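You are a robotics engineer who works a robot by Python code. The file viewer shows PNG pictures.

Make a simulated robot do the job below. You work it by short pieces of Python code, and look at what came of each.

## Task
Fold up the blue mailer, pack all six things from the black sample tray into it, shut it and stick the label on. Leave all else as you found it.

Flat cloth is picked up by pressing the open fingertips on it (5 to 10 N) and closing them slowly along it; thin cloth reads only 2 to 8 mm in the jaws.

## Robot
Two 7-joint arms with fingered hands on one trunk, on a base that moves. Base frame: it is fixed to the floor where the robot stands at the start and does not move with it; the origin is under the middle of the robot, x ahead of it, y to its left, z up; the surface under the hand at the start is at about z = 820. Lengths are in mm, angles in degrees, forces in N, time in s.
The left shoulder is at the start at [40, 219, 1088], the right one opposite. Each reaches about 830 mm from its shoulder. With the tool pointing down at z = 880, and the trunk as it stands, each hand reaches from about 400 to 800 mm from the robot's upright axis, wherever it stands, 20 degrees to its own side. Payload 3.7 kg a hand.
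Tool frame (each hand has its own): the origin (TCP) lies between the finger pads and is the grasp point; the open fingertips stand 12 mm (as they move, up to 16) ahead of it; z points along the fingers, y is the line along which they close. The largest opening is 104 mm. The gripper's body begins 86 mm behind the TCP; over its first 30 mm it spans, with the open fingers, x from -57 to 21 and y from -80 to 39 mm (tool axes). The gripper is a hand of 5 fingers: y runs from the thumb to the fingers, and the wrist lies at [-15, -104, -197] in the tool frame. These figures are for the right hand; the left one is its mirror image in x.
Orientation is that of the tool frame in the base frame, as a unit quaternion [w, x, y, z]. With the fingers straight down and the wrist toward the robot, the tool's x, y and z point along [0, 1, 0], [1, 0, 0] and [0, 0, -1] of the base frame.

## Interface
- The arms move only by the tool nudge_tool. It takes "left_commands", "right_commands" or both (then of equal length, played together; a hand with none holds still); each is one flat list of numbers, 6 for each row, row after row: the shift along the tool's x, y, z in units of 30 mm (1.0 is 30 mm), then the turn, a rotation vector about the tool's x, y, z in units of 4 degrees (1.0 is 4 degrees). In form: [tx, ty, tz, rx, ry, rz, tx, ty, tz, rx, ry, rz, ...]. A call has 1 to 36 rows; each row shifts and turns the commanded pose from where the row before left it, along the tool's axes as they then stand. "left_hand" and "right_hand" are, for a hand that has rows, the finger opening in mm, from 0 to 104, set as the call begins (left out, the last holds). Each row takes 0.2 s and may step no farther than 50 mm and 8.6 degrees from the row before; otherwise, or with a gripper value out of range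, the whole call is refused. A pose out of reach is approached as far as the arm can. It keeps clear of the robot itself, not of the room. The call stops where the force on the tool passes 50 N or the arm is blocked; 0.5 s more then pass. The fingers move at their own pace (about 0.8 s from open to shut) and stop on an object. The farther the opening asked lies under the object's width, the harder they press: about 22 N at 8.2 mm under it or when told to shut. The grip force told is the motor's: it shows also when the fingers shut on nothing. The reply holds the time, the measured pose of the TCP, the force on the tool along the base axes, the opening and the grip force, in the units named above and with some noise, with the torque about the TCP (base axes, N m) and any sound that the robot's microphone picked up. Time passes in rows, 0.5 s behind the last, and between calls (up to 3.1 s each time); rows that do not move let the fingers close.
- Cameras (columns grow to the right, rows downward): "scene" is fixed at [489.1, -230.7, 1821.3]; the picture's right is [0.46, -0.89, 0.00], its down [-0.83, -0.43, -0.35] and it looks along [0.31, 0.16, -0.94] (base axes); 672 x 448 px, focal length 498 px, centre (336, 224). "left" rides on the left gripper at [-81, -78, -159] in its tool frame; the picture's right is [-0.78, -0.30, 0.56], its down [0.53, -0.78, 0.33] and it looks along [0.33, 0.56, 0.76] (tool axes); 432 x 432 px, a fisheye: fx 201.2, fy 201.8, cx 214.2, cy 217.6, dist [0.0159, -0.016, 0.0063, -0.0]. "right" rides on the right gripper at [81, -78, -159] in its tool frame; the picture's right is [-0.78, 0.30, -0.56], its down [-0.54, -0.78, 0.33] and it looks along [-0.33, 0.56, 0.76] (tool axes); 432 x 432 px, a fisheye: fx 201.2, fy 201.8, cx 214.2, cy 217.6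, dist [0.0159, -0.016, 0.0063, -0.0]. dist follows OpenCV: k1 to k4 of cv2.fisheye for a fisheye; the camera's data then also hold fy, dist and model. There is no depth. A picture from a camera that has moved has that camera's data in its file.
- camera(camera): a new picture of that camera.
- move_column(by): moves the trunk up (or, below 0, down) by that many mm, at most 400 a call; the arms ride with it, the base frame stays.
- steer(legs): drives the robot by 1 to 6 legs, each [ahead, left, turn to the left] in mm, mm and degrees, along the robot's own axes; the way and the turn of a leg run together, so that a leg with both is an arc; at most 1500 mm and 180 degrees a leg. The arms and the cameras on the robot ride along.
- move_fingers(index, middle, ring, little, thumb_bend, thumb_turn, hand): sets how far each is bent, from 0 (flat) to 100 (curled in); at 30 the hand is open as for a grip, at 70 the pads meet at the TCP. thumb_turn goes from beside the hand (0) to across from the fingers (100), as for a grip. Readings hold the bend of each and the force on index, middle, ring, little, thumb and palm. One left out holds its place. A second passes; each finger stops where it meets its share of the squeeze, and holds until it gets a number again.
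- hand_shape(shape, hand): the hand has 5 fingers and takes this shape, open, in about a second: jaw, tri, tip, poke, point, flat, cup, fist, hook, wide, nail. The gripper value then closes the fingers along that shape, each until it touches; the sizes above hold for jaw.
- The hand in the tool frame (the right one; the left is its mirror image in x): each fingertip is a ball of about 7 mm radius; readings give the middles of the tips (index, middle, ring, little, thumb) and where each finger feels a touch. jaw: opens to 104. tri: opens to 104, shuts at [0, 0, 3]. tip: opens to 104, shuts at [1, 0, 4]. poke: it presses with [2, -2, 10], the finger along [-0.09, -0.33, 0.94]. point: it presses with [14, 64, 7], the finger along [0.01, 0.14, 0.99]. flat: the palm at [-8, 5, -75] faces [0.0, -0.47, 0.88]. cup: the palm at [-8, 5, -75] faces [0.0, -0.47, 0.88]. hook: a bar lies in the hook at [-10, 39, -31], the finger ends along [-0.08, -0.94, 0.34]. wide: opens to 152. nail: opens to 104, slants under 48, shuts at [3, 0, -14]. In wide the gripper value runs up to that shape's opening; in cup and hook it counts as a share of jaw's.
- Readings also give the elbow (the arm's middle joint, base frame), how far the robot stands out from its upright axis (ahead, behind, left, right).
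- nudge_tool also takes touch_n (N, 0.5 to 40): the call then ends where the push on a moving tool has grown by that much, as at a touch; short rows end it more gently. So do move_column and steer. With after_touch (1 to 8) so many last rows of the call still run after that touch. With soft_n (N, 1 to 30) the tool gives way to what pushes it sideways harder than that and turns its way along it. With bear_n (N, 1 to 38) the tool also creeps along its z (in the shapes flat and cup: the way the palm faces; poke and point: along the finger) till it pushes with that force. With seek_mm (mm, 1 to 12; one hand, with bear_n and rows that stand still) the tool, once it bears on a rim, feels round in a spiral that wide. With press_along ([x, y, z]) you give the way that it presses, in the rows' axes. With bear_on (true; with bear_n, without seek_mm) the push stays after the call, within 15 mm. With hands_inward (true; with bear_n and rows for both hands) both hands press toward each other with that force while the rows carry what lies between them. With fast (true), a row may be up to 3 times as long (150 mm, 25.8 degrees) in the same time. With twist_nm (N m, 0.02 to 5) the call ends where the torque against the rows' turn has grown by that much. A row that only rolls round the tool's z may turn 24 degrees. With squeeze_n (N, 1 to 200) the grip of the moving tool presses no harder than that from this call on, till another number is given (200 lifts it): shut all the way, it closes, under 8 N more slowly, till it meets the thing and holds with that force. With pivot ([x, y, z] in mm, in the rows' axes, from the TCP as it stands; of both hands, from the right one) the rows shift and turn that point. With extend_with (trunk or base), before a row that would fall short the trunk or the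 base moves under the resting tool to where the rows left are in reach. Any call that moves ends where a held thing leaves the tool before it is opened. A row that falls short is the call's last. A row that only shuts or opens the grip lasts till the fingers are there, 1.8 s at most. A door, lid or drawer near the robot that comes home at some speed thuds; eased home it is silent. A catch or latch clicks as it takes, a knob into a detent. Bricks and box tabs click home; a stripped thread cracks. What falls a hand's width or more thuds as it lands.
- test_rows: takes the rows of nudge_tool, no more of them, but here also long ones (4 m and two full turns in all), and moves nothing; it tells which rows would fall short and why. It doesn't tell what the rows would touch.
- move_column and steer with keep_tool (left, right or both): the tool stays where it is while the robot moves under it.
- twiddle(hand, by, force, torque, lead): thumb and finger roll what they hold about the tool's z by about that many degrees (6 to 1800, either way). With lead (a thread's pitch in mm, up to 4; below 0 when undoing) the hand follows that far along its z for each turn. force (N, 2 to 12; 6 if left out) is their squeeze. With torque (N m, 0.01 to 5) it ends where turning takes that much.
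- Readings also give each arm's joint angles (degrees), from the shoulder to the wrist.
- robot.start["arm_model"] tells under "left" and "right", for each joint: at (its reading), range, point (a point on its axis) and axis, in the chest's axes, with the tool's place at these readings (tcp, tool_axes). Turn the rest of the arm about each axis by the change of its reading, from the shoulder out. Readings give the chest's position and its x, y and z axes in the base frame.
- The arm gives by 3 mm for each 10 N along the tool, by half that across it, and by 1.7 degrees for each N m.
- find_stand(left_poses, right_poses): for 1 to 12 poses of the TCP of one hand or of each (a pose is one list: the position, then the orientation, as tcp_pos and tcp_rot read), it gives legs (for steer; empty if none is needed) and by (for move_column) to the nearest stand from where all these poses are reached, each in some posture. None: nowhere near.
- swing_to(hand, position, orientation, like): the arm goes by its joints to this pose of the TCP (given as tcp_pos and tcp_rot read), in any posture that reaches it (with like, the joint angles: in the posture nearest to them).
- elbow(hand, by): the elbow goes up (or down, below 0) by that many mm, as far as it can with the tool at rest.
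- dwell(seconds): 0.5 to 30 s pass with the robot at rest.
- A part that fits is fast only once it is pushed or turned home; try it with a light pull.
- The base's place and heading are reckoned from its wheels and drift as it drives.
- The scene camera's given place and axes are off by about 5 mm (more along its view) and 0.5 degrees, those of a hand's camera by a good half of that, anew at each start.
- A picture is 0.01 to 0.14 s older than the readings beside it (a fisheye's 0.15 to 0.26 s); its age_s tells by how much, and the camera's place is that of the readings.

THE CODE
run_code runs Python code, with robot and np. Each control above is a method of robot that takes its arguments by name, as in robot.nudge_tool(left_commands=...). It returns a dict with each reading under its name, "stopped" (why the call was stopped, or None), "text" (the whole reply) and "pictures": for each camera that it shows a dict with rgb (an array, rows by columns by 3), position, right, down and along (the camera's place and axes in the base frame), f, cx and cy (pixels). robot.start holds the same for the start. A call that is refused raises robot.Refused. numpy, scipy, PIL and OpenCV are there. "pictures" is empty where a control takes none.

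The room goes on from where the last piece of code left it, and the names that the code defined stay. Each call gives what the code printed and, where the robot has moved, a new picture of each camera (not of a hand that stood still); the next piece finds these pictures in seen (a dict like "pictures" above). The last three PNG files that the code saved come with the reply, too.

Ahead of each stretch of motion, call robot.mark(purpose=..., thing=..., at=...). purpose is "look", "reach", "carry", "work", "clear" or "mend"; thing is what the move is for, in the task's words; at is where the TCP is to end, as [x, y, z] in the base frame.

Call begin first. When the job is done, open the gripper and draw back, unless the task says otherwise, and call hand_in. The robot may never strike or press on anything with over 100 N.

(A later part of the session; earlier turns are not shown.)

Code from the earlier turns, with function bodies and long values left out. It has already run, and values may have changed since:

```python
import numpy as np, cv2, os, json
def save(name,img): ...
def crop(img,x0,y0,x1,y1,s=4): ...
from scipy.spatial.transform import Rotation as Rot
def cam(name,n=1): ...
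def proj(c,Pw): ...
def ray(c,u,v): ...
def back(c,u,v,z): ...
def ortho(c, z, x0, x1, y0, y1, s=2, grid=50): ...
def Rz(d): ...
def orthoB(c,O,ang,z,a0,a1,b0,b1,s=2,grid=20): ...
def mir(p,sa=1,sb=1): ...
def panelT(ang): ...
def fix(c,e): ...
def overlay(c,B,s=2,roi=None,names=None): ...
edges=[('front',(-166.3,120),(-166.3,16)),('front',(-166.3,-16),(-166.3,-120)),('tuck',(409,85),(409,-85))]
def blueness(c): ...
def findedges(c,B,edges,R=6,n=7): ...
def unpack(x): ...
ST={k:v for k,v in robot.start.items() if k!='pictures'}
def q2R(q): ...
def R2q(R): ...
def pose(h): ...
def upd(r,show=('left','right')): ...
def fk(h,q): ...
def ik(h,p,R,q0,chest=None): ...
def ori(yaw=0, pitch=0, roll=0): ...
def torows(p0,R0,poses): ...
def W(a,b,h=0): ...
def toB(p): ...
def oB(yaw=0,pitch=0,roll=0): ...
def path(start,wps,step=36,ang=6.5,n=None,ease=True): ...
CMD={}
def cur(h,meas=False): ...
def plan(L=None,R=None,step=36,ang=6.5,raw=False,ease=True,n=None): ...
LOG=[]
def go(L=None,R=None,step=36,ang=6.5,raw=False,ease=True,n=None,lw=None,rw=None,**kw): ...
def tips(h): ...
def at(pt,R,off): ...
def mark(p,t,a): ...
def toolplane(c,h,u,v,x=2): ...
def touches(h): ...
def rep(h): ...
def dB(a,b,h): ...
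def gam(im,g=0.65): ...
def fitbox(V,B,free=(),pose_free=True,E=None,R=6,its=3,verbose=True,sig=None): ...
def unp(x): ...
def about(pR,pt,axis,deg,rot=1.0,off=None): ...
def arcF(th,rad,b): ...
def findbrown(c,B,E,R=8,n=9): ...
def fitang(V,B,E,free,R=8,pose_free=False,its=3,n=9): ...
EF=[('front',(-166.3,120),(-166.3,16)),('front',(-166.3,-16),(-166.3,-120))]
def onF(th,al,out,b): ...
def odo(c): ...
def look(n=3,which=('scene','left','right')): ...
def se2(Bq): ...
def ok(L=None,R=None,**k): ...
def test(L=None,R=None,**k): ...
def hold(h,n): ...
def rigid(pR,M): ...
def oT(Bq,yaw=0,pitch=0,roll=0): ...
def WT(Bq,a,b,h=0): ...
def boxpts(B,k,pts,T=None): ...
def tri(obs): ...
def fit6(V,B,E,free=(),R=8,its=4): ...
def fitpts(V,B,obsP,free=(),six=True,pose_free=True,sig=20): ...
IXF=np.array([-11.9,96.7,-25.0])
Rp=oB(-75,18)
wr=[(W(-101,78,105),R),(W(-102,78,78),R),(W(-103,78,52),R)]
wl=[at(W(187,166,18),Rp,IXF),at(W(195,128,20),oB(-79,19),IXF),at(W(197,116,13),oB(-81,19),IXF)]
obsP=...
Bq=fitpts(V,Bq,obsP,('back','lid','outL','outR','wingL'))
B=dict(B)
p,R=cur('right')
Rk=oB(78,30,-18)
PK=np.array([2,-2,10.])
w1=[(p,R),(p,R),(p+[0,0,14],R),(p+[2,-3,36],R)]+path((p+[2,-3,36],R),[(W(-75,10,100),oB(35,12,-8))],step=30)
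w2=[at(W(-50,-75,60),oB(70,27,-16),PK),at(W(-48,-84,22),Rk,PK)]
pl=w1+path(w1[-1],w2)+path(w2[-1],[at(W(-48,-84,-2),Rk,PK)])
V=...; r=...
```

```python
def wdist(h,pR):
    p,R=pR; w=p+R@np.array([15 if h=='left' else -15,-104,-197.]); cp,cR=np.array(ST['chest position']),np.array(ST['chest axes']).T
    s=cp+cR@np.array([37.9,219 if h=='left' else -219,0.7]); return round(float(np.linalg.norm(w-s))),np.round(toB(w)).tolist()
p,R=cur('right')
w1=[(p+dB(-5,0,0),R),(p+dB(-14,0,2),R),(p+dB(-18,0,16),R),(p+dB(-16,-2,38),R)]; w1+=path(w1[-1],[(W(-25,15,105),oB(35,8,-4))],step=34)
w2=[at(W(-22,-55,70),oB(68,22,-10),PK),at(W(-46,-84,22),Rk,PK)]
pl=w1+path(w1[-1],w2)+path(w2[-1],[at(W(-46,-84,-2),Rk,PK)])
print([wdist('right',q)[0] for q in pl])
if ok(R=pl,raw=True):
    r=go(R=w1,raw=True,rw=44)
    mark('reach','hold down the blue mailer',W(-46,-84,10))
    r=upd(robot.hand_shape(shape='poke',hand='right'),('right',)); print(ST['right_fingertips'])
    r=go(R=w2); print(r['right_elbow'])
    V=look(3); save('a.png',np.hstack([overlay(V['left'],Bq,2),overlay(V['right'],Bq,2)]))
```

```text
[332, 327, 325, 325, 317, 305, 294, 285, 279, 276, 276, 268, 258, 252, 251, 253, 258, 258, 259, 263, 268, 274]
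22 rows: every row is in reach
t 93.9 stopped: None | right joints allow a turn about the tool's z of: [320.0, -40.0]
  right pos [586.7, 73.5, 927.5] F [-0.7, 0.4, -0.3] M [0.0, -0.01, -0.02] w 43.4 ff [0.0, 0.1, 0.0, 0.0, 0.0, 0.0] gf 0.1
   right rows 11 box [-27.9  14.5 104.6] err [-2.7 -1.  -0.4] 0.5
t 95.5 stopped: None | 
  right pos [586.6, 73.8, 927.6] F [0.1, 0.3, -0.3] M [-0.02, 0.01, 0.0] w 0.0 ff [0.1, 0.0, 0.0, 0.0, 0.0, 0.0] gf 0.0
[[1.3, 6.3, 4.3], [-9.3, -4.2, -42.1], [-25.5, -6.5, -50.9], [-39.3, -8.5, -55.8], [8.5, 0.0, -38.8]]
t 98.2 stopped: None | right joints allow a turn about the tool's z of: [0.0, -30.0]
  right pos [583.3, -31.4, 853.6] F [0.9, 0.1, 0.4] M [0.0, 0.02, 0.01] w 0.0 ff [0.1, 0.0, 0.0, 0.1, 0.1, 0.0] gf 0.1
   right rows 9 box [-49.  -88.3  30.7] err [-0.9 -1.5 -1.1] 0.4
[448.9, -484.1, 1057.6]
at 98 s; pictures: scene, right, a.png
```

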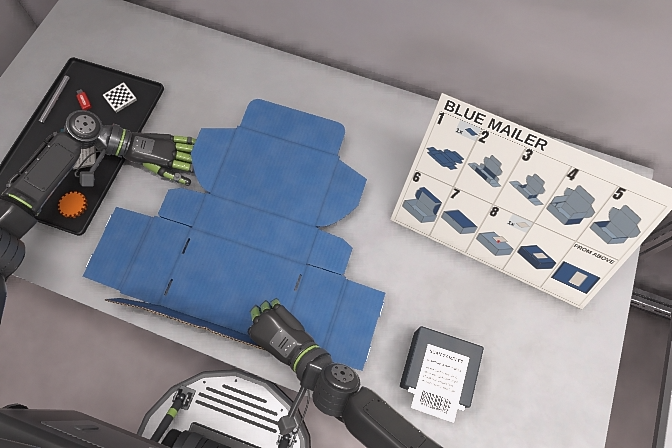

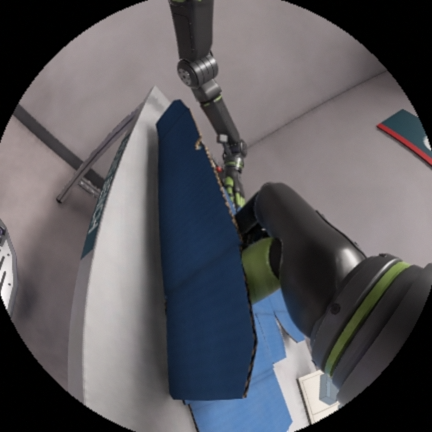

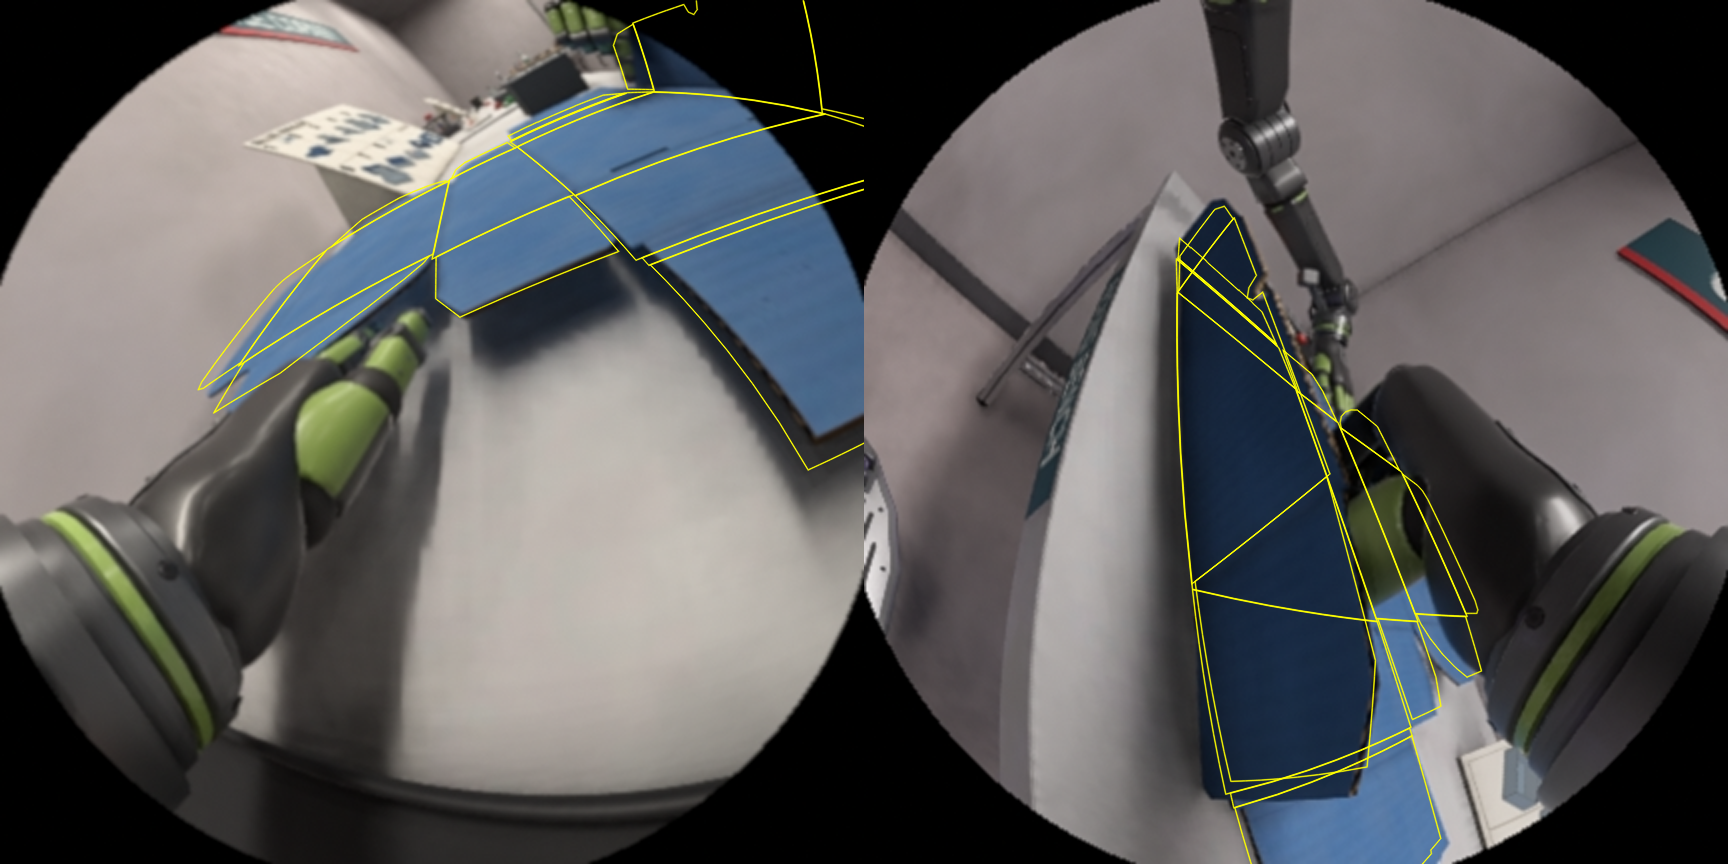

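```python
def hold(h,n,d=(0,0,-1.),rows=3):
    R=pose(h)[1]; r=robot.nudge_tool(**{h+'_commands':[0]*6*rows},bear_n=n,bear_on=True,press_along=[float(v) for v in R.T@np.array(d)]); upd(r,(h,)); LOG.append(r); touches(h); CMD.pop(h,None)
r=go(R=[at(W(-45,-82,-4),Rk,PK)],step=3,ease=False,touch_n=5); rep('right')
hold('right',22)
V=look(5)
sideE=[e for e in edges if e[0] in ('inL','inR')]
B=fitbox(V,B,(),E=sideE); B['ang']['back']=10; B=fitang(V,B,EF,['front'])
print(ST['left_finger forces']); print(np.round([toB(t) for t in tips('left')],1))
save('a.png',np.hstack([overlay(V['left'],B,2),overlay(V['right'],B,2)])); save('b.png',overlay(V['scene'],B,3,(40,80,420,400)))
```

```text
t 100.5 stopped: stopped in row 9 (right hand): the force on the tool changed by as much as was asked; the commanded pose now lies on the row's line, as far along as the tool got | right joints allow a turn about the tool's z of: [0.0, -30.0] / stopped in row 9 (right hand): the force on the tool changed by as much as was asked; the commanded pose now lies on the row's line, as far along as the tool got
  right pos [582.5, -28.0, 834.2] F [-0.1, -0.8, 3.0] M [-0.02, 0.0, -0.01] w 0.0 ff [2.5, 0.0, 0.0, 0.1, 0.1, 0.0] gf 0.0
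   right rows 9 box [-49.2 -84.8  11.3] err [-2.3 -0.2  5.5] 0.5
  tips [[-50.0, -83.3, 8.5], [-71.8, -102.9, 41.6]] tool [2.0, -0.2, 2.6] [5.8, -4.2, -41.3]
   right_touch: [[4.6, -0.3, 8.6], -, -, -, -]
    finger 0 box [-49.9 -80.1   2.8]
t 101.5 stopped: None | right joints allow a turn about the tool's z of: [0.0, -30.0]
  right pos [583.1, -29.3, 830.9] F [1.2, -5.6, 16.6] M [0.09, 0.02, 0.03] w 0.0 ff [16.1, 0.1, 0.0, 0.0, 0.4, 0.0] gf 0.1
   right_touch: [[4.5, 4.5, 10.7], -, -, -, [22.6, -31.6, -81.1]]
    finger 0 box [-47.7 -76.5   0.3]
    finger 4 box [-107.5 -138.3   51.8]
{'scene': 38, 'left': 21, 'right': 5} cost 20.3 [616.96  57.18   7.75]
{'scene': 18, 'left': 0, 'right': 8} cost 10.4 {'front': 68.0}
[2.7, 0.0, 0.1, 0.0, 0.0, 0.0]
[[208.5 149.5  11.6]
 [232.4 145.6   6.4]
 [252.1 160.5  11.5]
 [268.2 190.   15.8]
 [169.  185.8  19.5]]
at 102 s; pictures: scene, right, a.png, b.png
```

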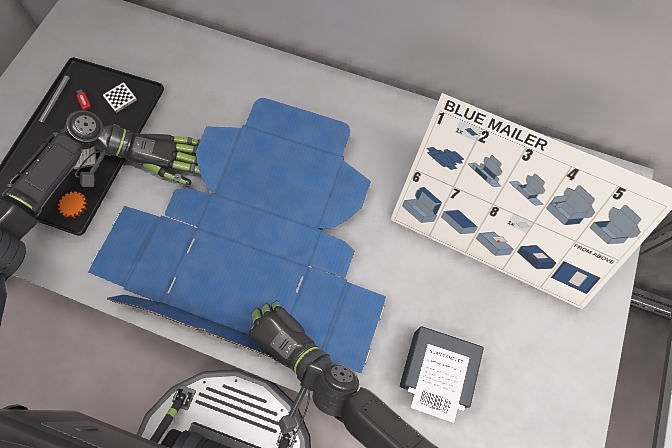

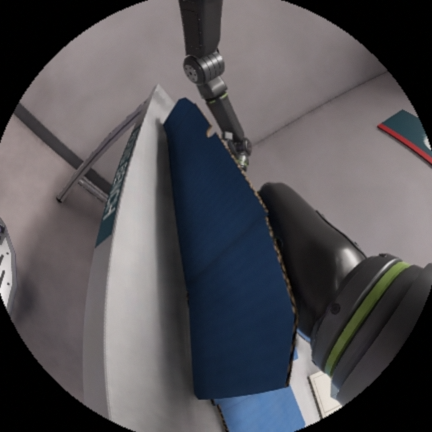

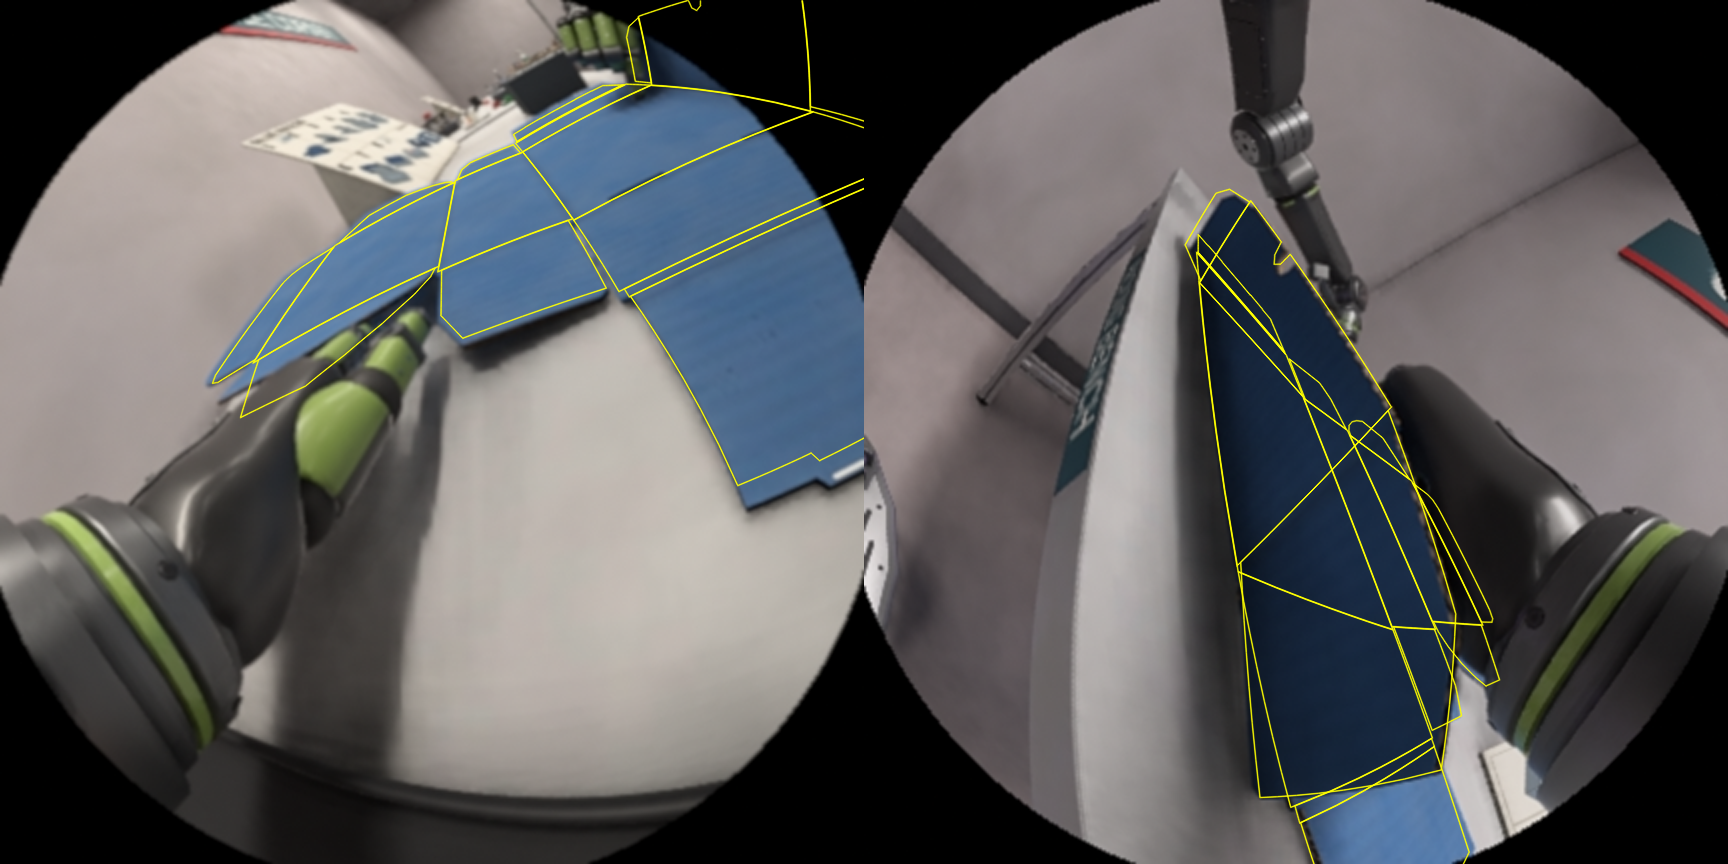

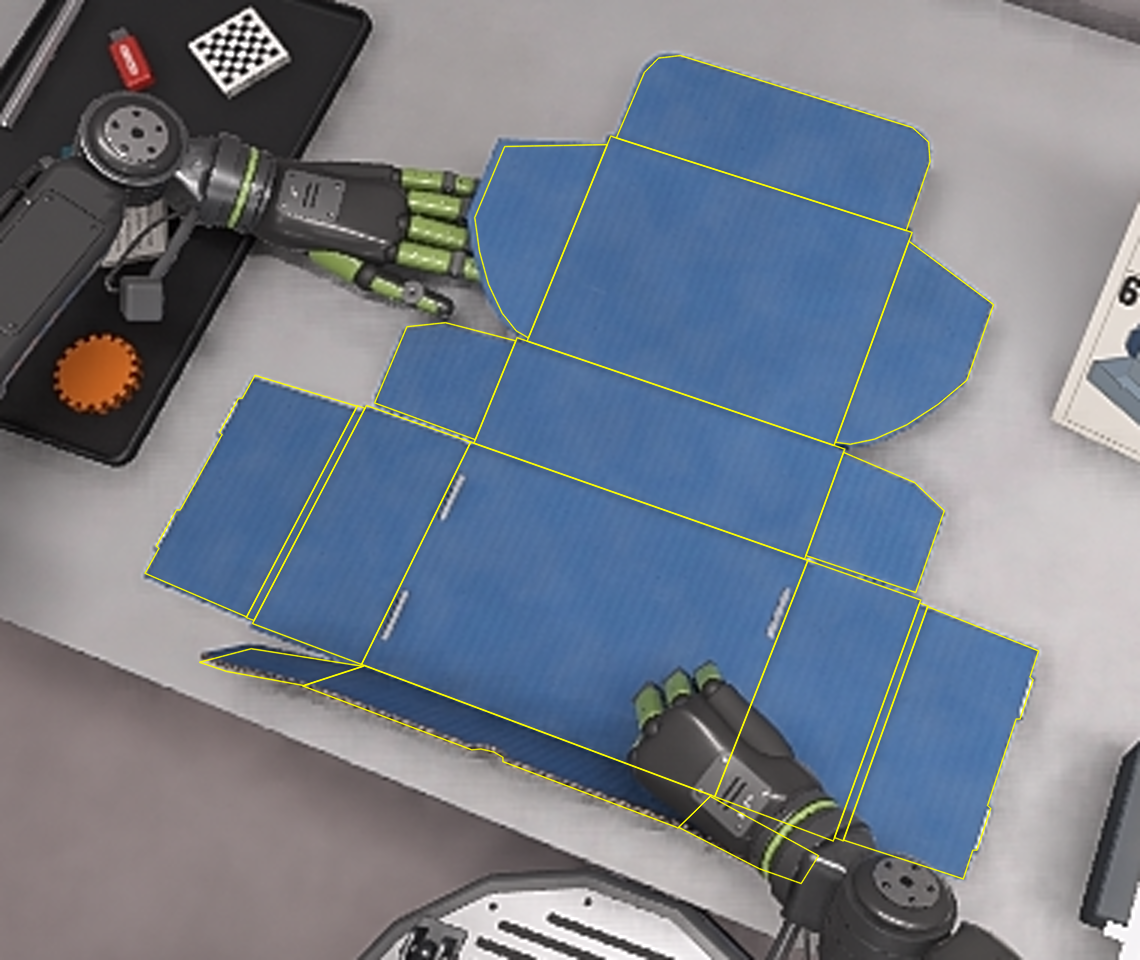

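```python
B=fitbox({'scene':V['scene']},B,(),E=sideE)
hold('right',24,rows=2)
def onBk(th,d,out,b):
    t=np.radians(th); return W(83.8+d*np.cos(t)+out*np.sin(t),b,-1.5+d*np.sin(t)-out*np.cos(t))
def padpose(th):
    R=oB(np.interp(th,[10,30,80],[-76,-80,-92]),np.interp(th,[10,32,80],[20,32,28]))
    if th>90: R=Rot.from_rotvec(dB(0,-1,0)*np.radians(th-90)).as_matrix()@R
    return at(onBk(th,np.interp(th,[10,40],[126,132]),9,np.interp(th,[10,20,60],[150,146,128])),R,IXF)
CMD.pop('left',None)
ps=[padpose(t) for t in [12,15,19,24,29,35,41,47,53,59,65,71,76,80]]
assert ok(L=ps+[padpose(t) for t in range(85,130,5)],raw=True)
mark('work','back wall of the blue mailer',ps[-1][0])
r=go(L=ps,raw=True); rep('left'); print(r['left_elbow'],r['right_wrist_force'])
V=look(4); B=fitbox({'scene':V['scene']},B,(),E=sideE); B['ang']['back']=80
save('a.png',np.hstack([overlay(V['left'],B,2),overlay(V['right'],B,2)])); save('b.png',overlay(V['scene'],B,3,(40,80,420,400)))
```

```text
{'scene': 38} cost 2.7 [615.96  56.99   7.98]
t 102.4 stopped: None | right joints allow a turn about the tool's z of: [0.0, -30.0]
  right pos [583.0, -29.1, 830.7] F [1.8, -5.8, 23.3] M [0.21, 0.01, 0.05] w 0.0 ff [23.1, 0.0, 0.0, 0.0, 0.6, 0.0] gf 0.1
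   right_touch: [[3.7, 5.2, 10.7], -, -, -, [21.2, -32.3, -80.6]]
    finger 0 box [-42.9 -70.6   0.7]
    finger 4 box [-100.5 -135.6   50.8]
23 rows: every row is in reach
t 105.7 stopped: None | left joints allow a turn about the tool's z of: [50.0, -250.0]
  left pos [716.4, 275.8, 882.5] F [1.6, -0.3, -1.0] M [0.07, 0.1, 0.14] w 0.0 ff [1.9, 0.1, 0.0, 0.0, 0.0, 0.0] gf 0.0
   left rows 14 box [129.8 202.7  59.6] err [-0.4  1.5  0.1] 0.5
  tips [[115.8, 129.6, 127.0], [88.3, 176.4, 127.5]] tool [-12.3, 96.6, -24.7] [-41.2, 56.2, -46.6]
   left_touch: [[-17.3, 100.1, -25.5], -, -, -, -]
    finger 0 box [110.8 127.1 129.4]
[418.0, 461.5, 988.3] [2.1, -0.4, 23.1]
{'scene': 39} cost 1.7 [613.26  58.     8.77]
at 106 s; pictures: scene, left, a.png, b.png
```

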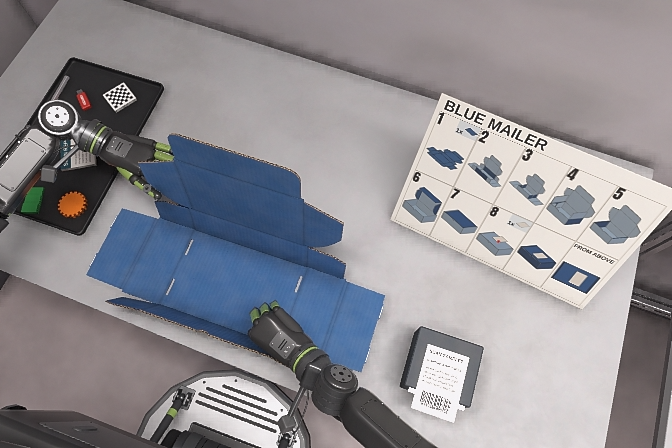

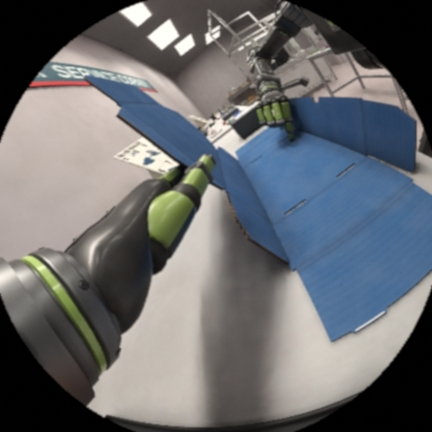

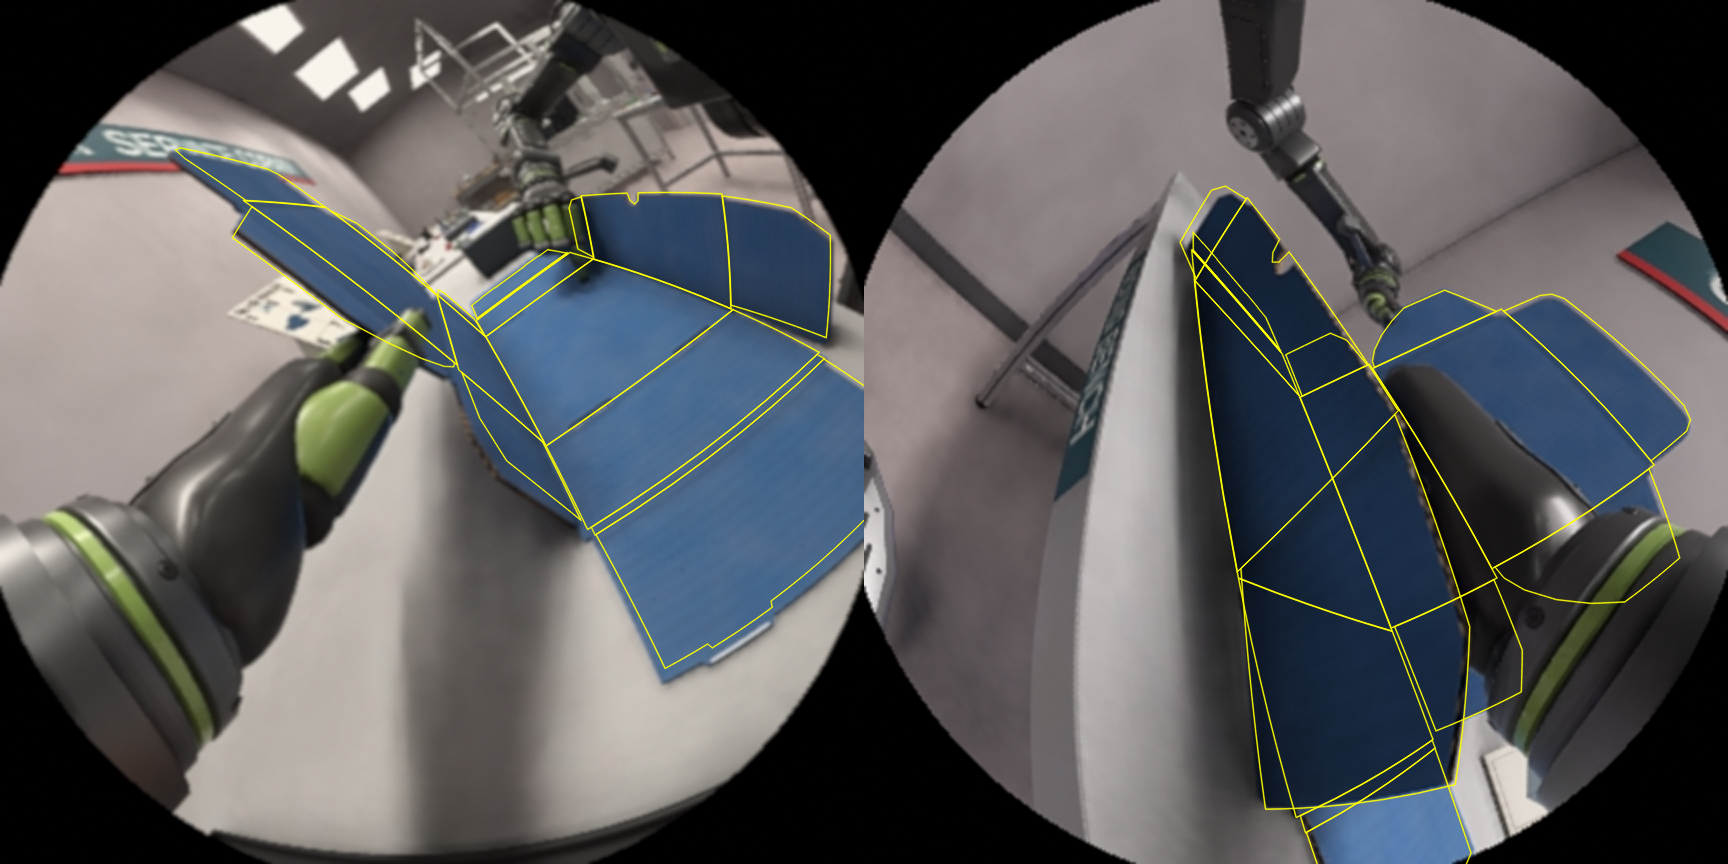

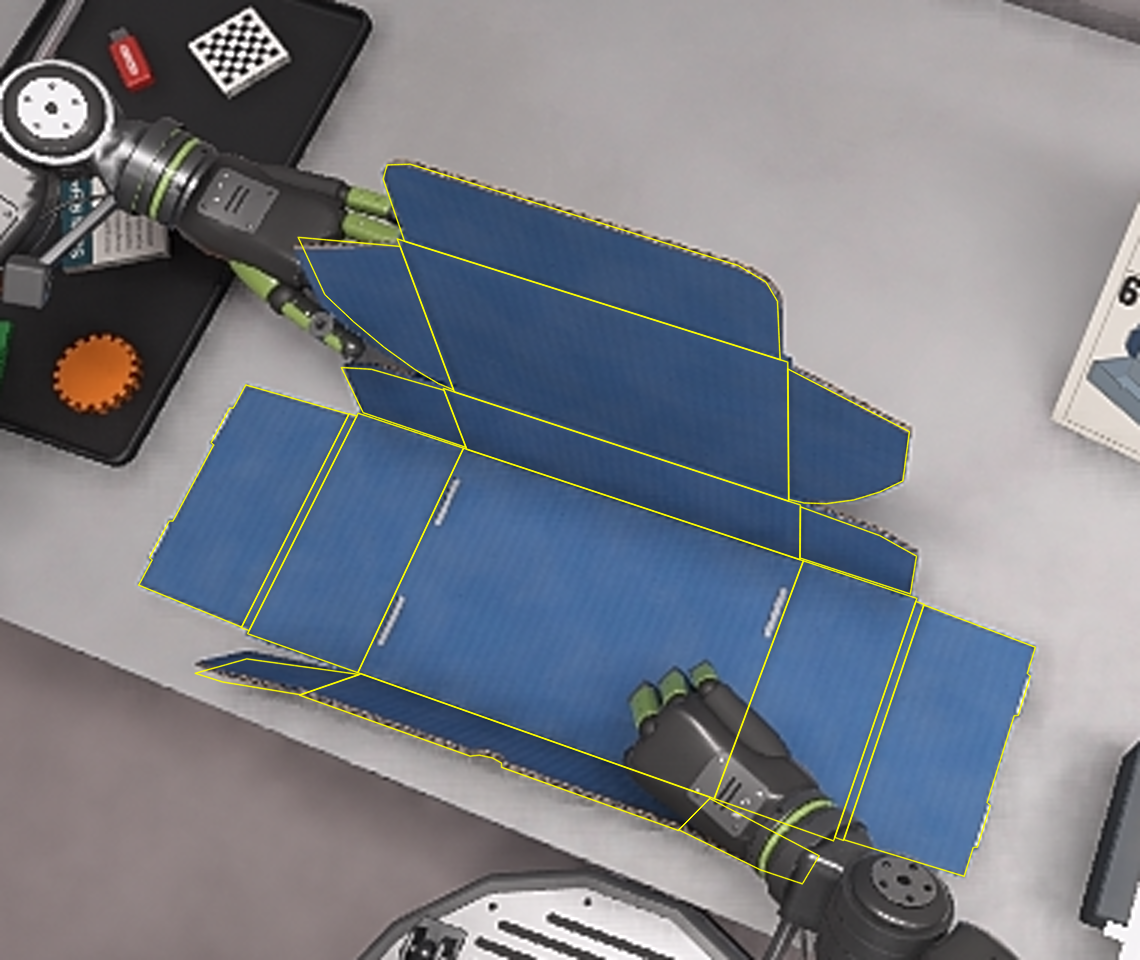

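```python
ps=[padpose(t) for t in range(85,134,4)]
mark('work','back wall of the blue mailer',ps[-1][0])
r=go(L=ps,raw=True,touch_n=3); rep('left'); print(r['left_elbow'],r['right_wrist_force'],r['right_finger forces'])
V=look(4); B=fitbox({'scene':V['scene']},B,(),E=sideE); t=toB(tips('left')[0]); B['ang']['back']=np.degrees(np.arctan2(t[2]+1.5,t[0]-83.8))+3.9; print(B['ang'])
save('a.png',np.hstack([overlay(V['left'],B,2),overlay(V['right'],B,2)])); save('b.png',overlay(V['scene'],B,3,(40,80,420,400)))
```

```text
t 110.5 stopped: None | left joints allow a turn about the tool's z of: [200.0, -110.0]
  left pos [638.0, 266.8, 884.8] F [0.5, 0.3, 1.2] M [-0.09, 0.1, 0.03] w 0.0 ff [1.0, 0.0, 0.0, 0.1, 0.0, 0.1] gf 0.1
   left rows 13 box [ 56.3 202.6  61.9] err [-0.9  1.3  0.2] 0.6
  tips [[0.7, 130.7, 100.8], [-20.3, 176.1, 83.3]] tool [-12.6, 95.0, -24.4] [-41.2, 56.2, -46.6]
   left_touch: [[-17.6, 96.8, -22.8], -, -, -, -]
    finger 0 box [ -2.6 128.4  97. ]
[264.3, 529.3, 996.7] [2.1, -5.8, 22.8] [22.3, 0.1, 0.0, 0.0, 1.2, 0.1]
{'scene': 31} cost 7.5 [613.06  58.22   8.76]
{'front': 67.96455027858161, 'earFL': -11, 'earFR': -8, 'back': np.float64(132.9293256535793)}
at 110 s; pictures: scene, left, a.png, b.png
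```

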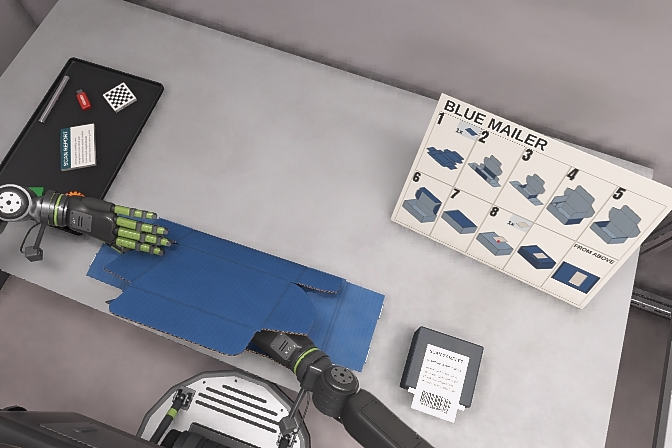

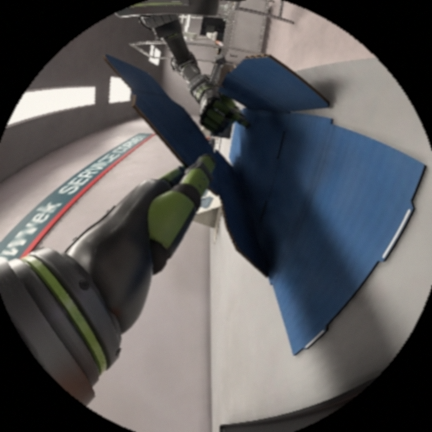

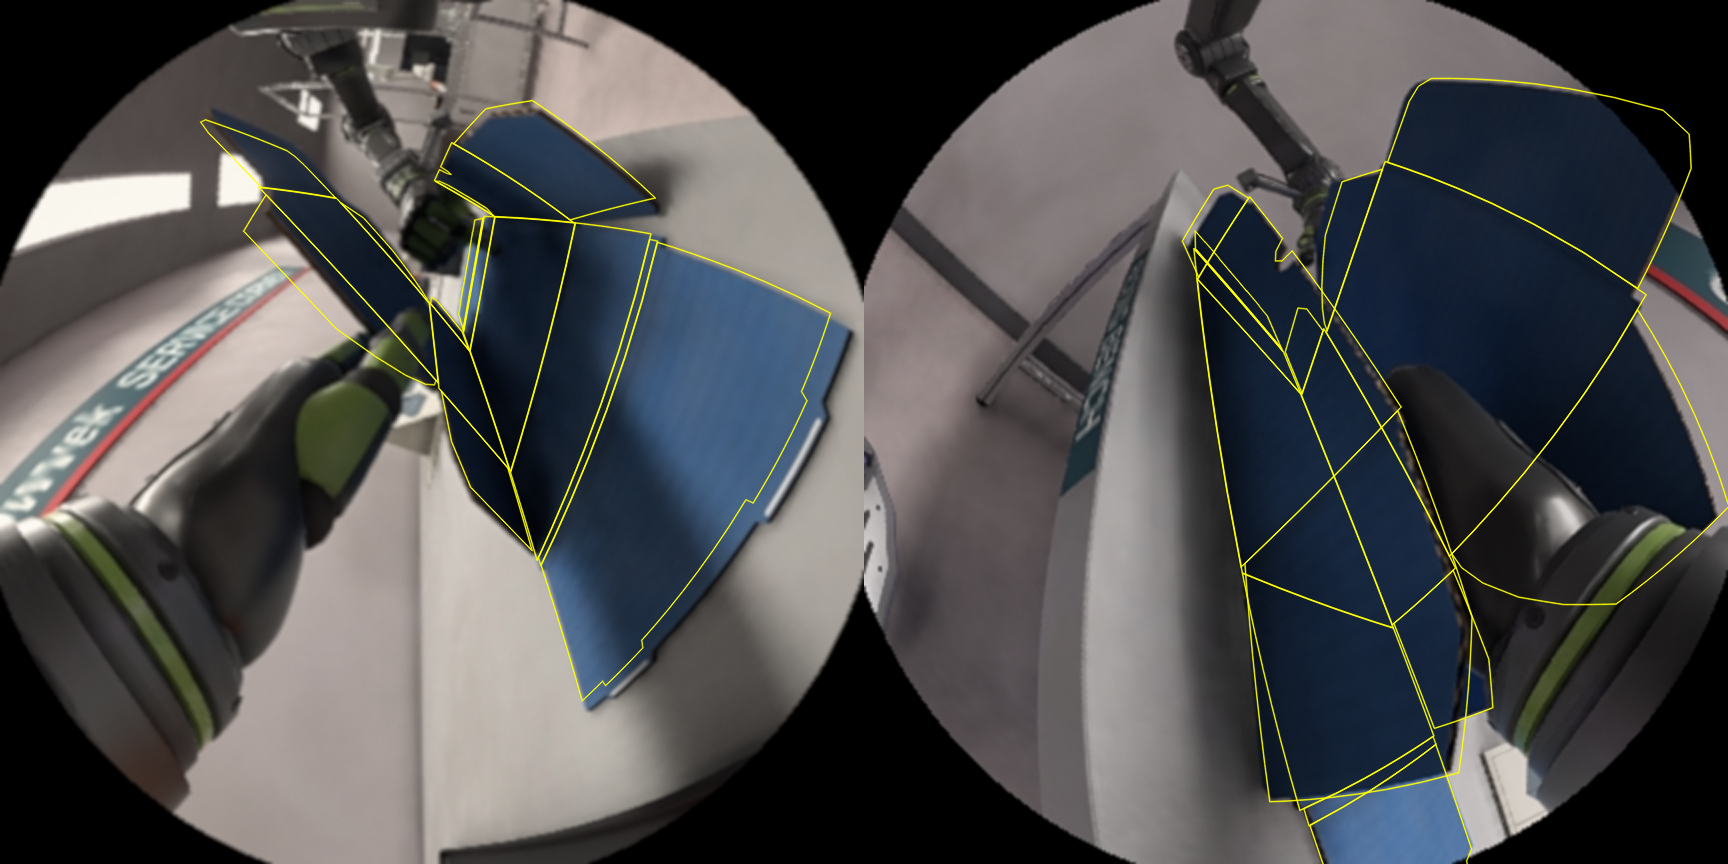

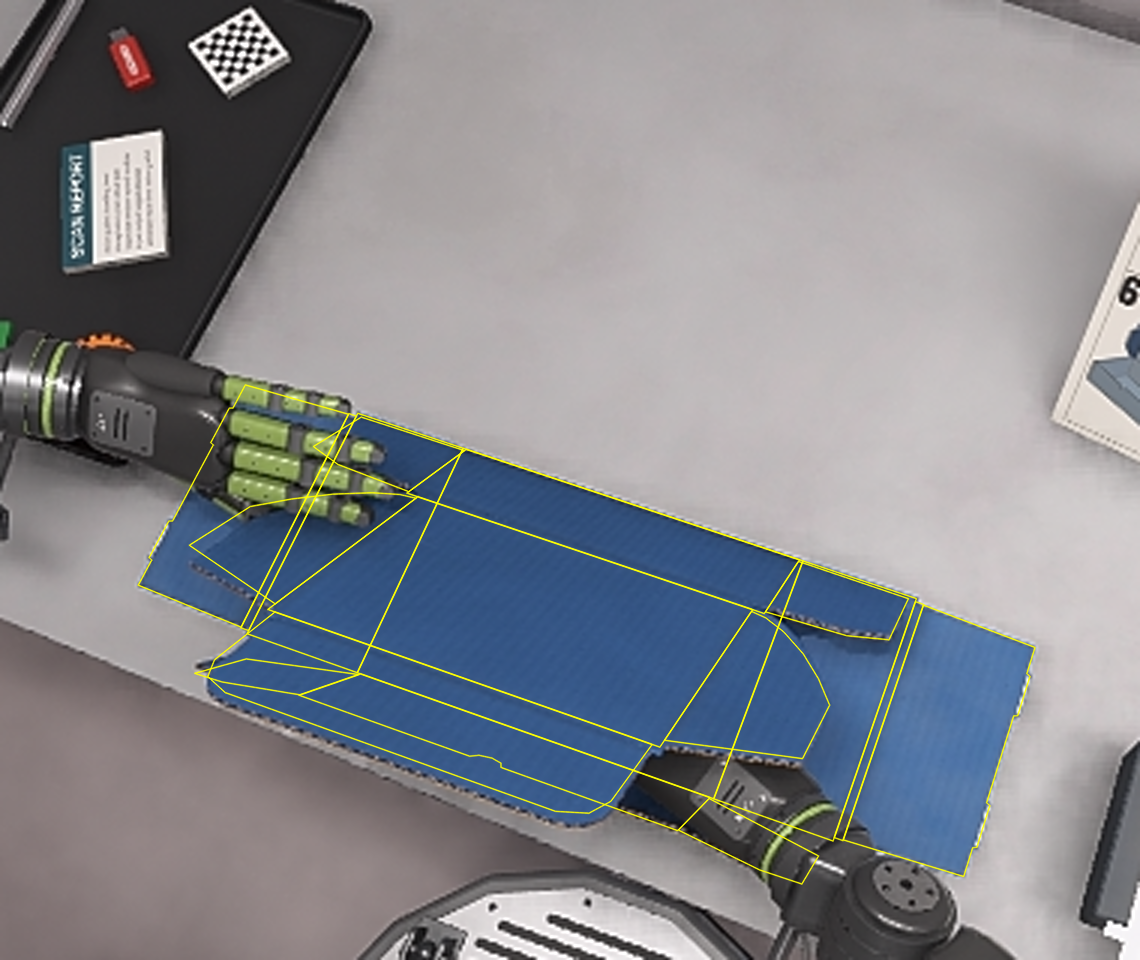

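```python
ps=[padpose(t) for t in [128,120,111,102,93,84,75,67,60,54,49,45]]
ps+=path(ps[-1],[(ps[-1][0]+dB(0,62,-4),ps[-1][1])],step=25)
assert ok(L=ps,raw=True)
mark('clear','back wall of the blue mailer',ps[-1][0])
r=go(L=ps,raw=True); rep('left'); print(r['left_elbow'],r['right_wrist_force'])
V=look(5); B=fitbox({'scene':V['scene']},B,(),E=sideE); B['ang'].update(back=55,lid=1,wingL=4,earFL=-5)
upE=[e for e in edges if e[0] in ('tuck','wingL','wingR','earBL','earBR')]
B=fitbox({'scene':V['scene'],'left':V['left']},B,('back','lid','wingL'),pose_free=False,E=upE,R=10)
save('a.png',np.hstack([overlay(V['left'],B,2),overlay(V['right'],B,2)])); save('b.png',overlay(V['scene'],B,3,(40,80,420,400)))
```

```text
16 rows: every row is in reach
Traceback (most recent call last):
  File "code46", line 6, in <module>
    r=go(L=ps,raw=True); rep('left'); print(r['left_elbow'],r['right_wrist_force'])
  File "code7", line 36, in go
    r=robot.nudge_tool(**a,**kw); upd(r,show=tuple(pl))
Refused: row 3 steps farther than a row can; nothing moved
at 110 s; pictures: scene
```

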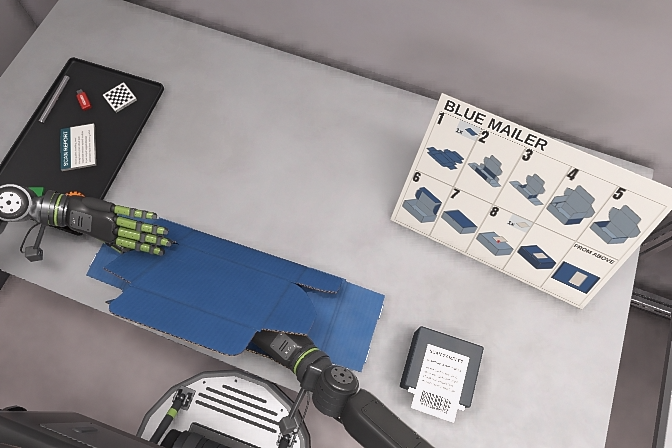

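```python
ps=[padpose(t) for t in [128,120,112,104,96,88,79,70,62,55,49,45]]
ps+=path(ps[-1],[(ps[-1][0]+dB(0,62,-4),ps[-1][1])],step=25)
r=go(L=ps,raw=True); rep('left'); print(r['left_elbow'],r['right_wrist_force'])
V=look(5); B=fitbox({'scene':V['scene']},B,(),E=sideE); B['ang'].update(back=55,lid=1,wingL=4,earFL=-5)
upE=[e for e in edges if e[0] in ('tuck','wingL','wingR','earBL','earBR')]
B=fitbox({'scene':V['scene'],'left':V['left']},B,('back','lid','wingL'),pose_free=False,E=upE,R=10)
save('a.png',np.hstack([overlay(V['left'],B,2),overlay(V['right'],B,2)])); save('b.png',overlay(V['scene'],B,3,(40,80,420,400)))
```

```text
t 114.1 stopped: None | left joints allow a turn about the tool's z of: [0.0, -70.0]
  left pos [758.0, 354.2, 833.1] F [0.3, -0.2, 0.7] M [0.0, 0.01, -0.01] w 96.0 ff [0.0, 0.0, 0.1, 0.0, 0.1, 0.2] gf 0.2
   left rows 16 box [188.3 270.4  10.2] err [ 0.4  2.8 -0.2] 0.4
  tips [[183.7, 200.9, 80.4], [150.2, 242.1, 79.2]] tool [-12.6, 95.0, -24.4] [-41.2, 56.2, -46.6]
[453.4, 428.0, 989.8] [1.2, -5.3, 23.2]
{'scene': 39} cost 0.9 [613.    58.19   8.77]
{'scene': 60, 'left': 47} cost 30.3 [613.    58.19   8.77  51.34   2.03   6.54]
at 114 s; pictures: scene, left, a.png, b.png
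```

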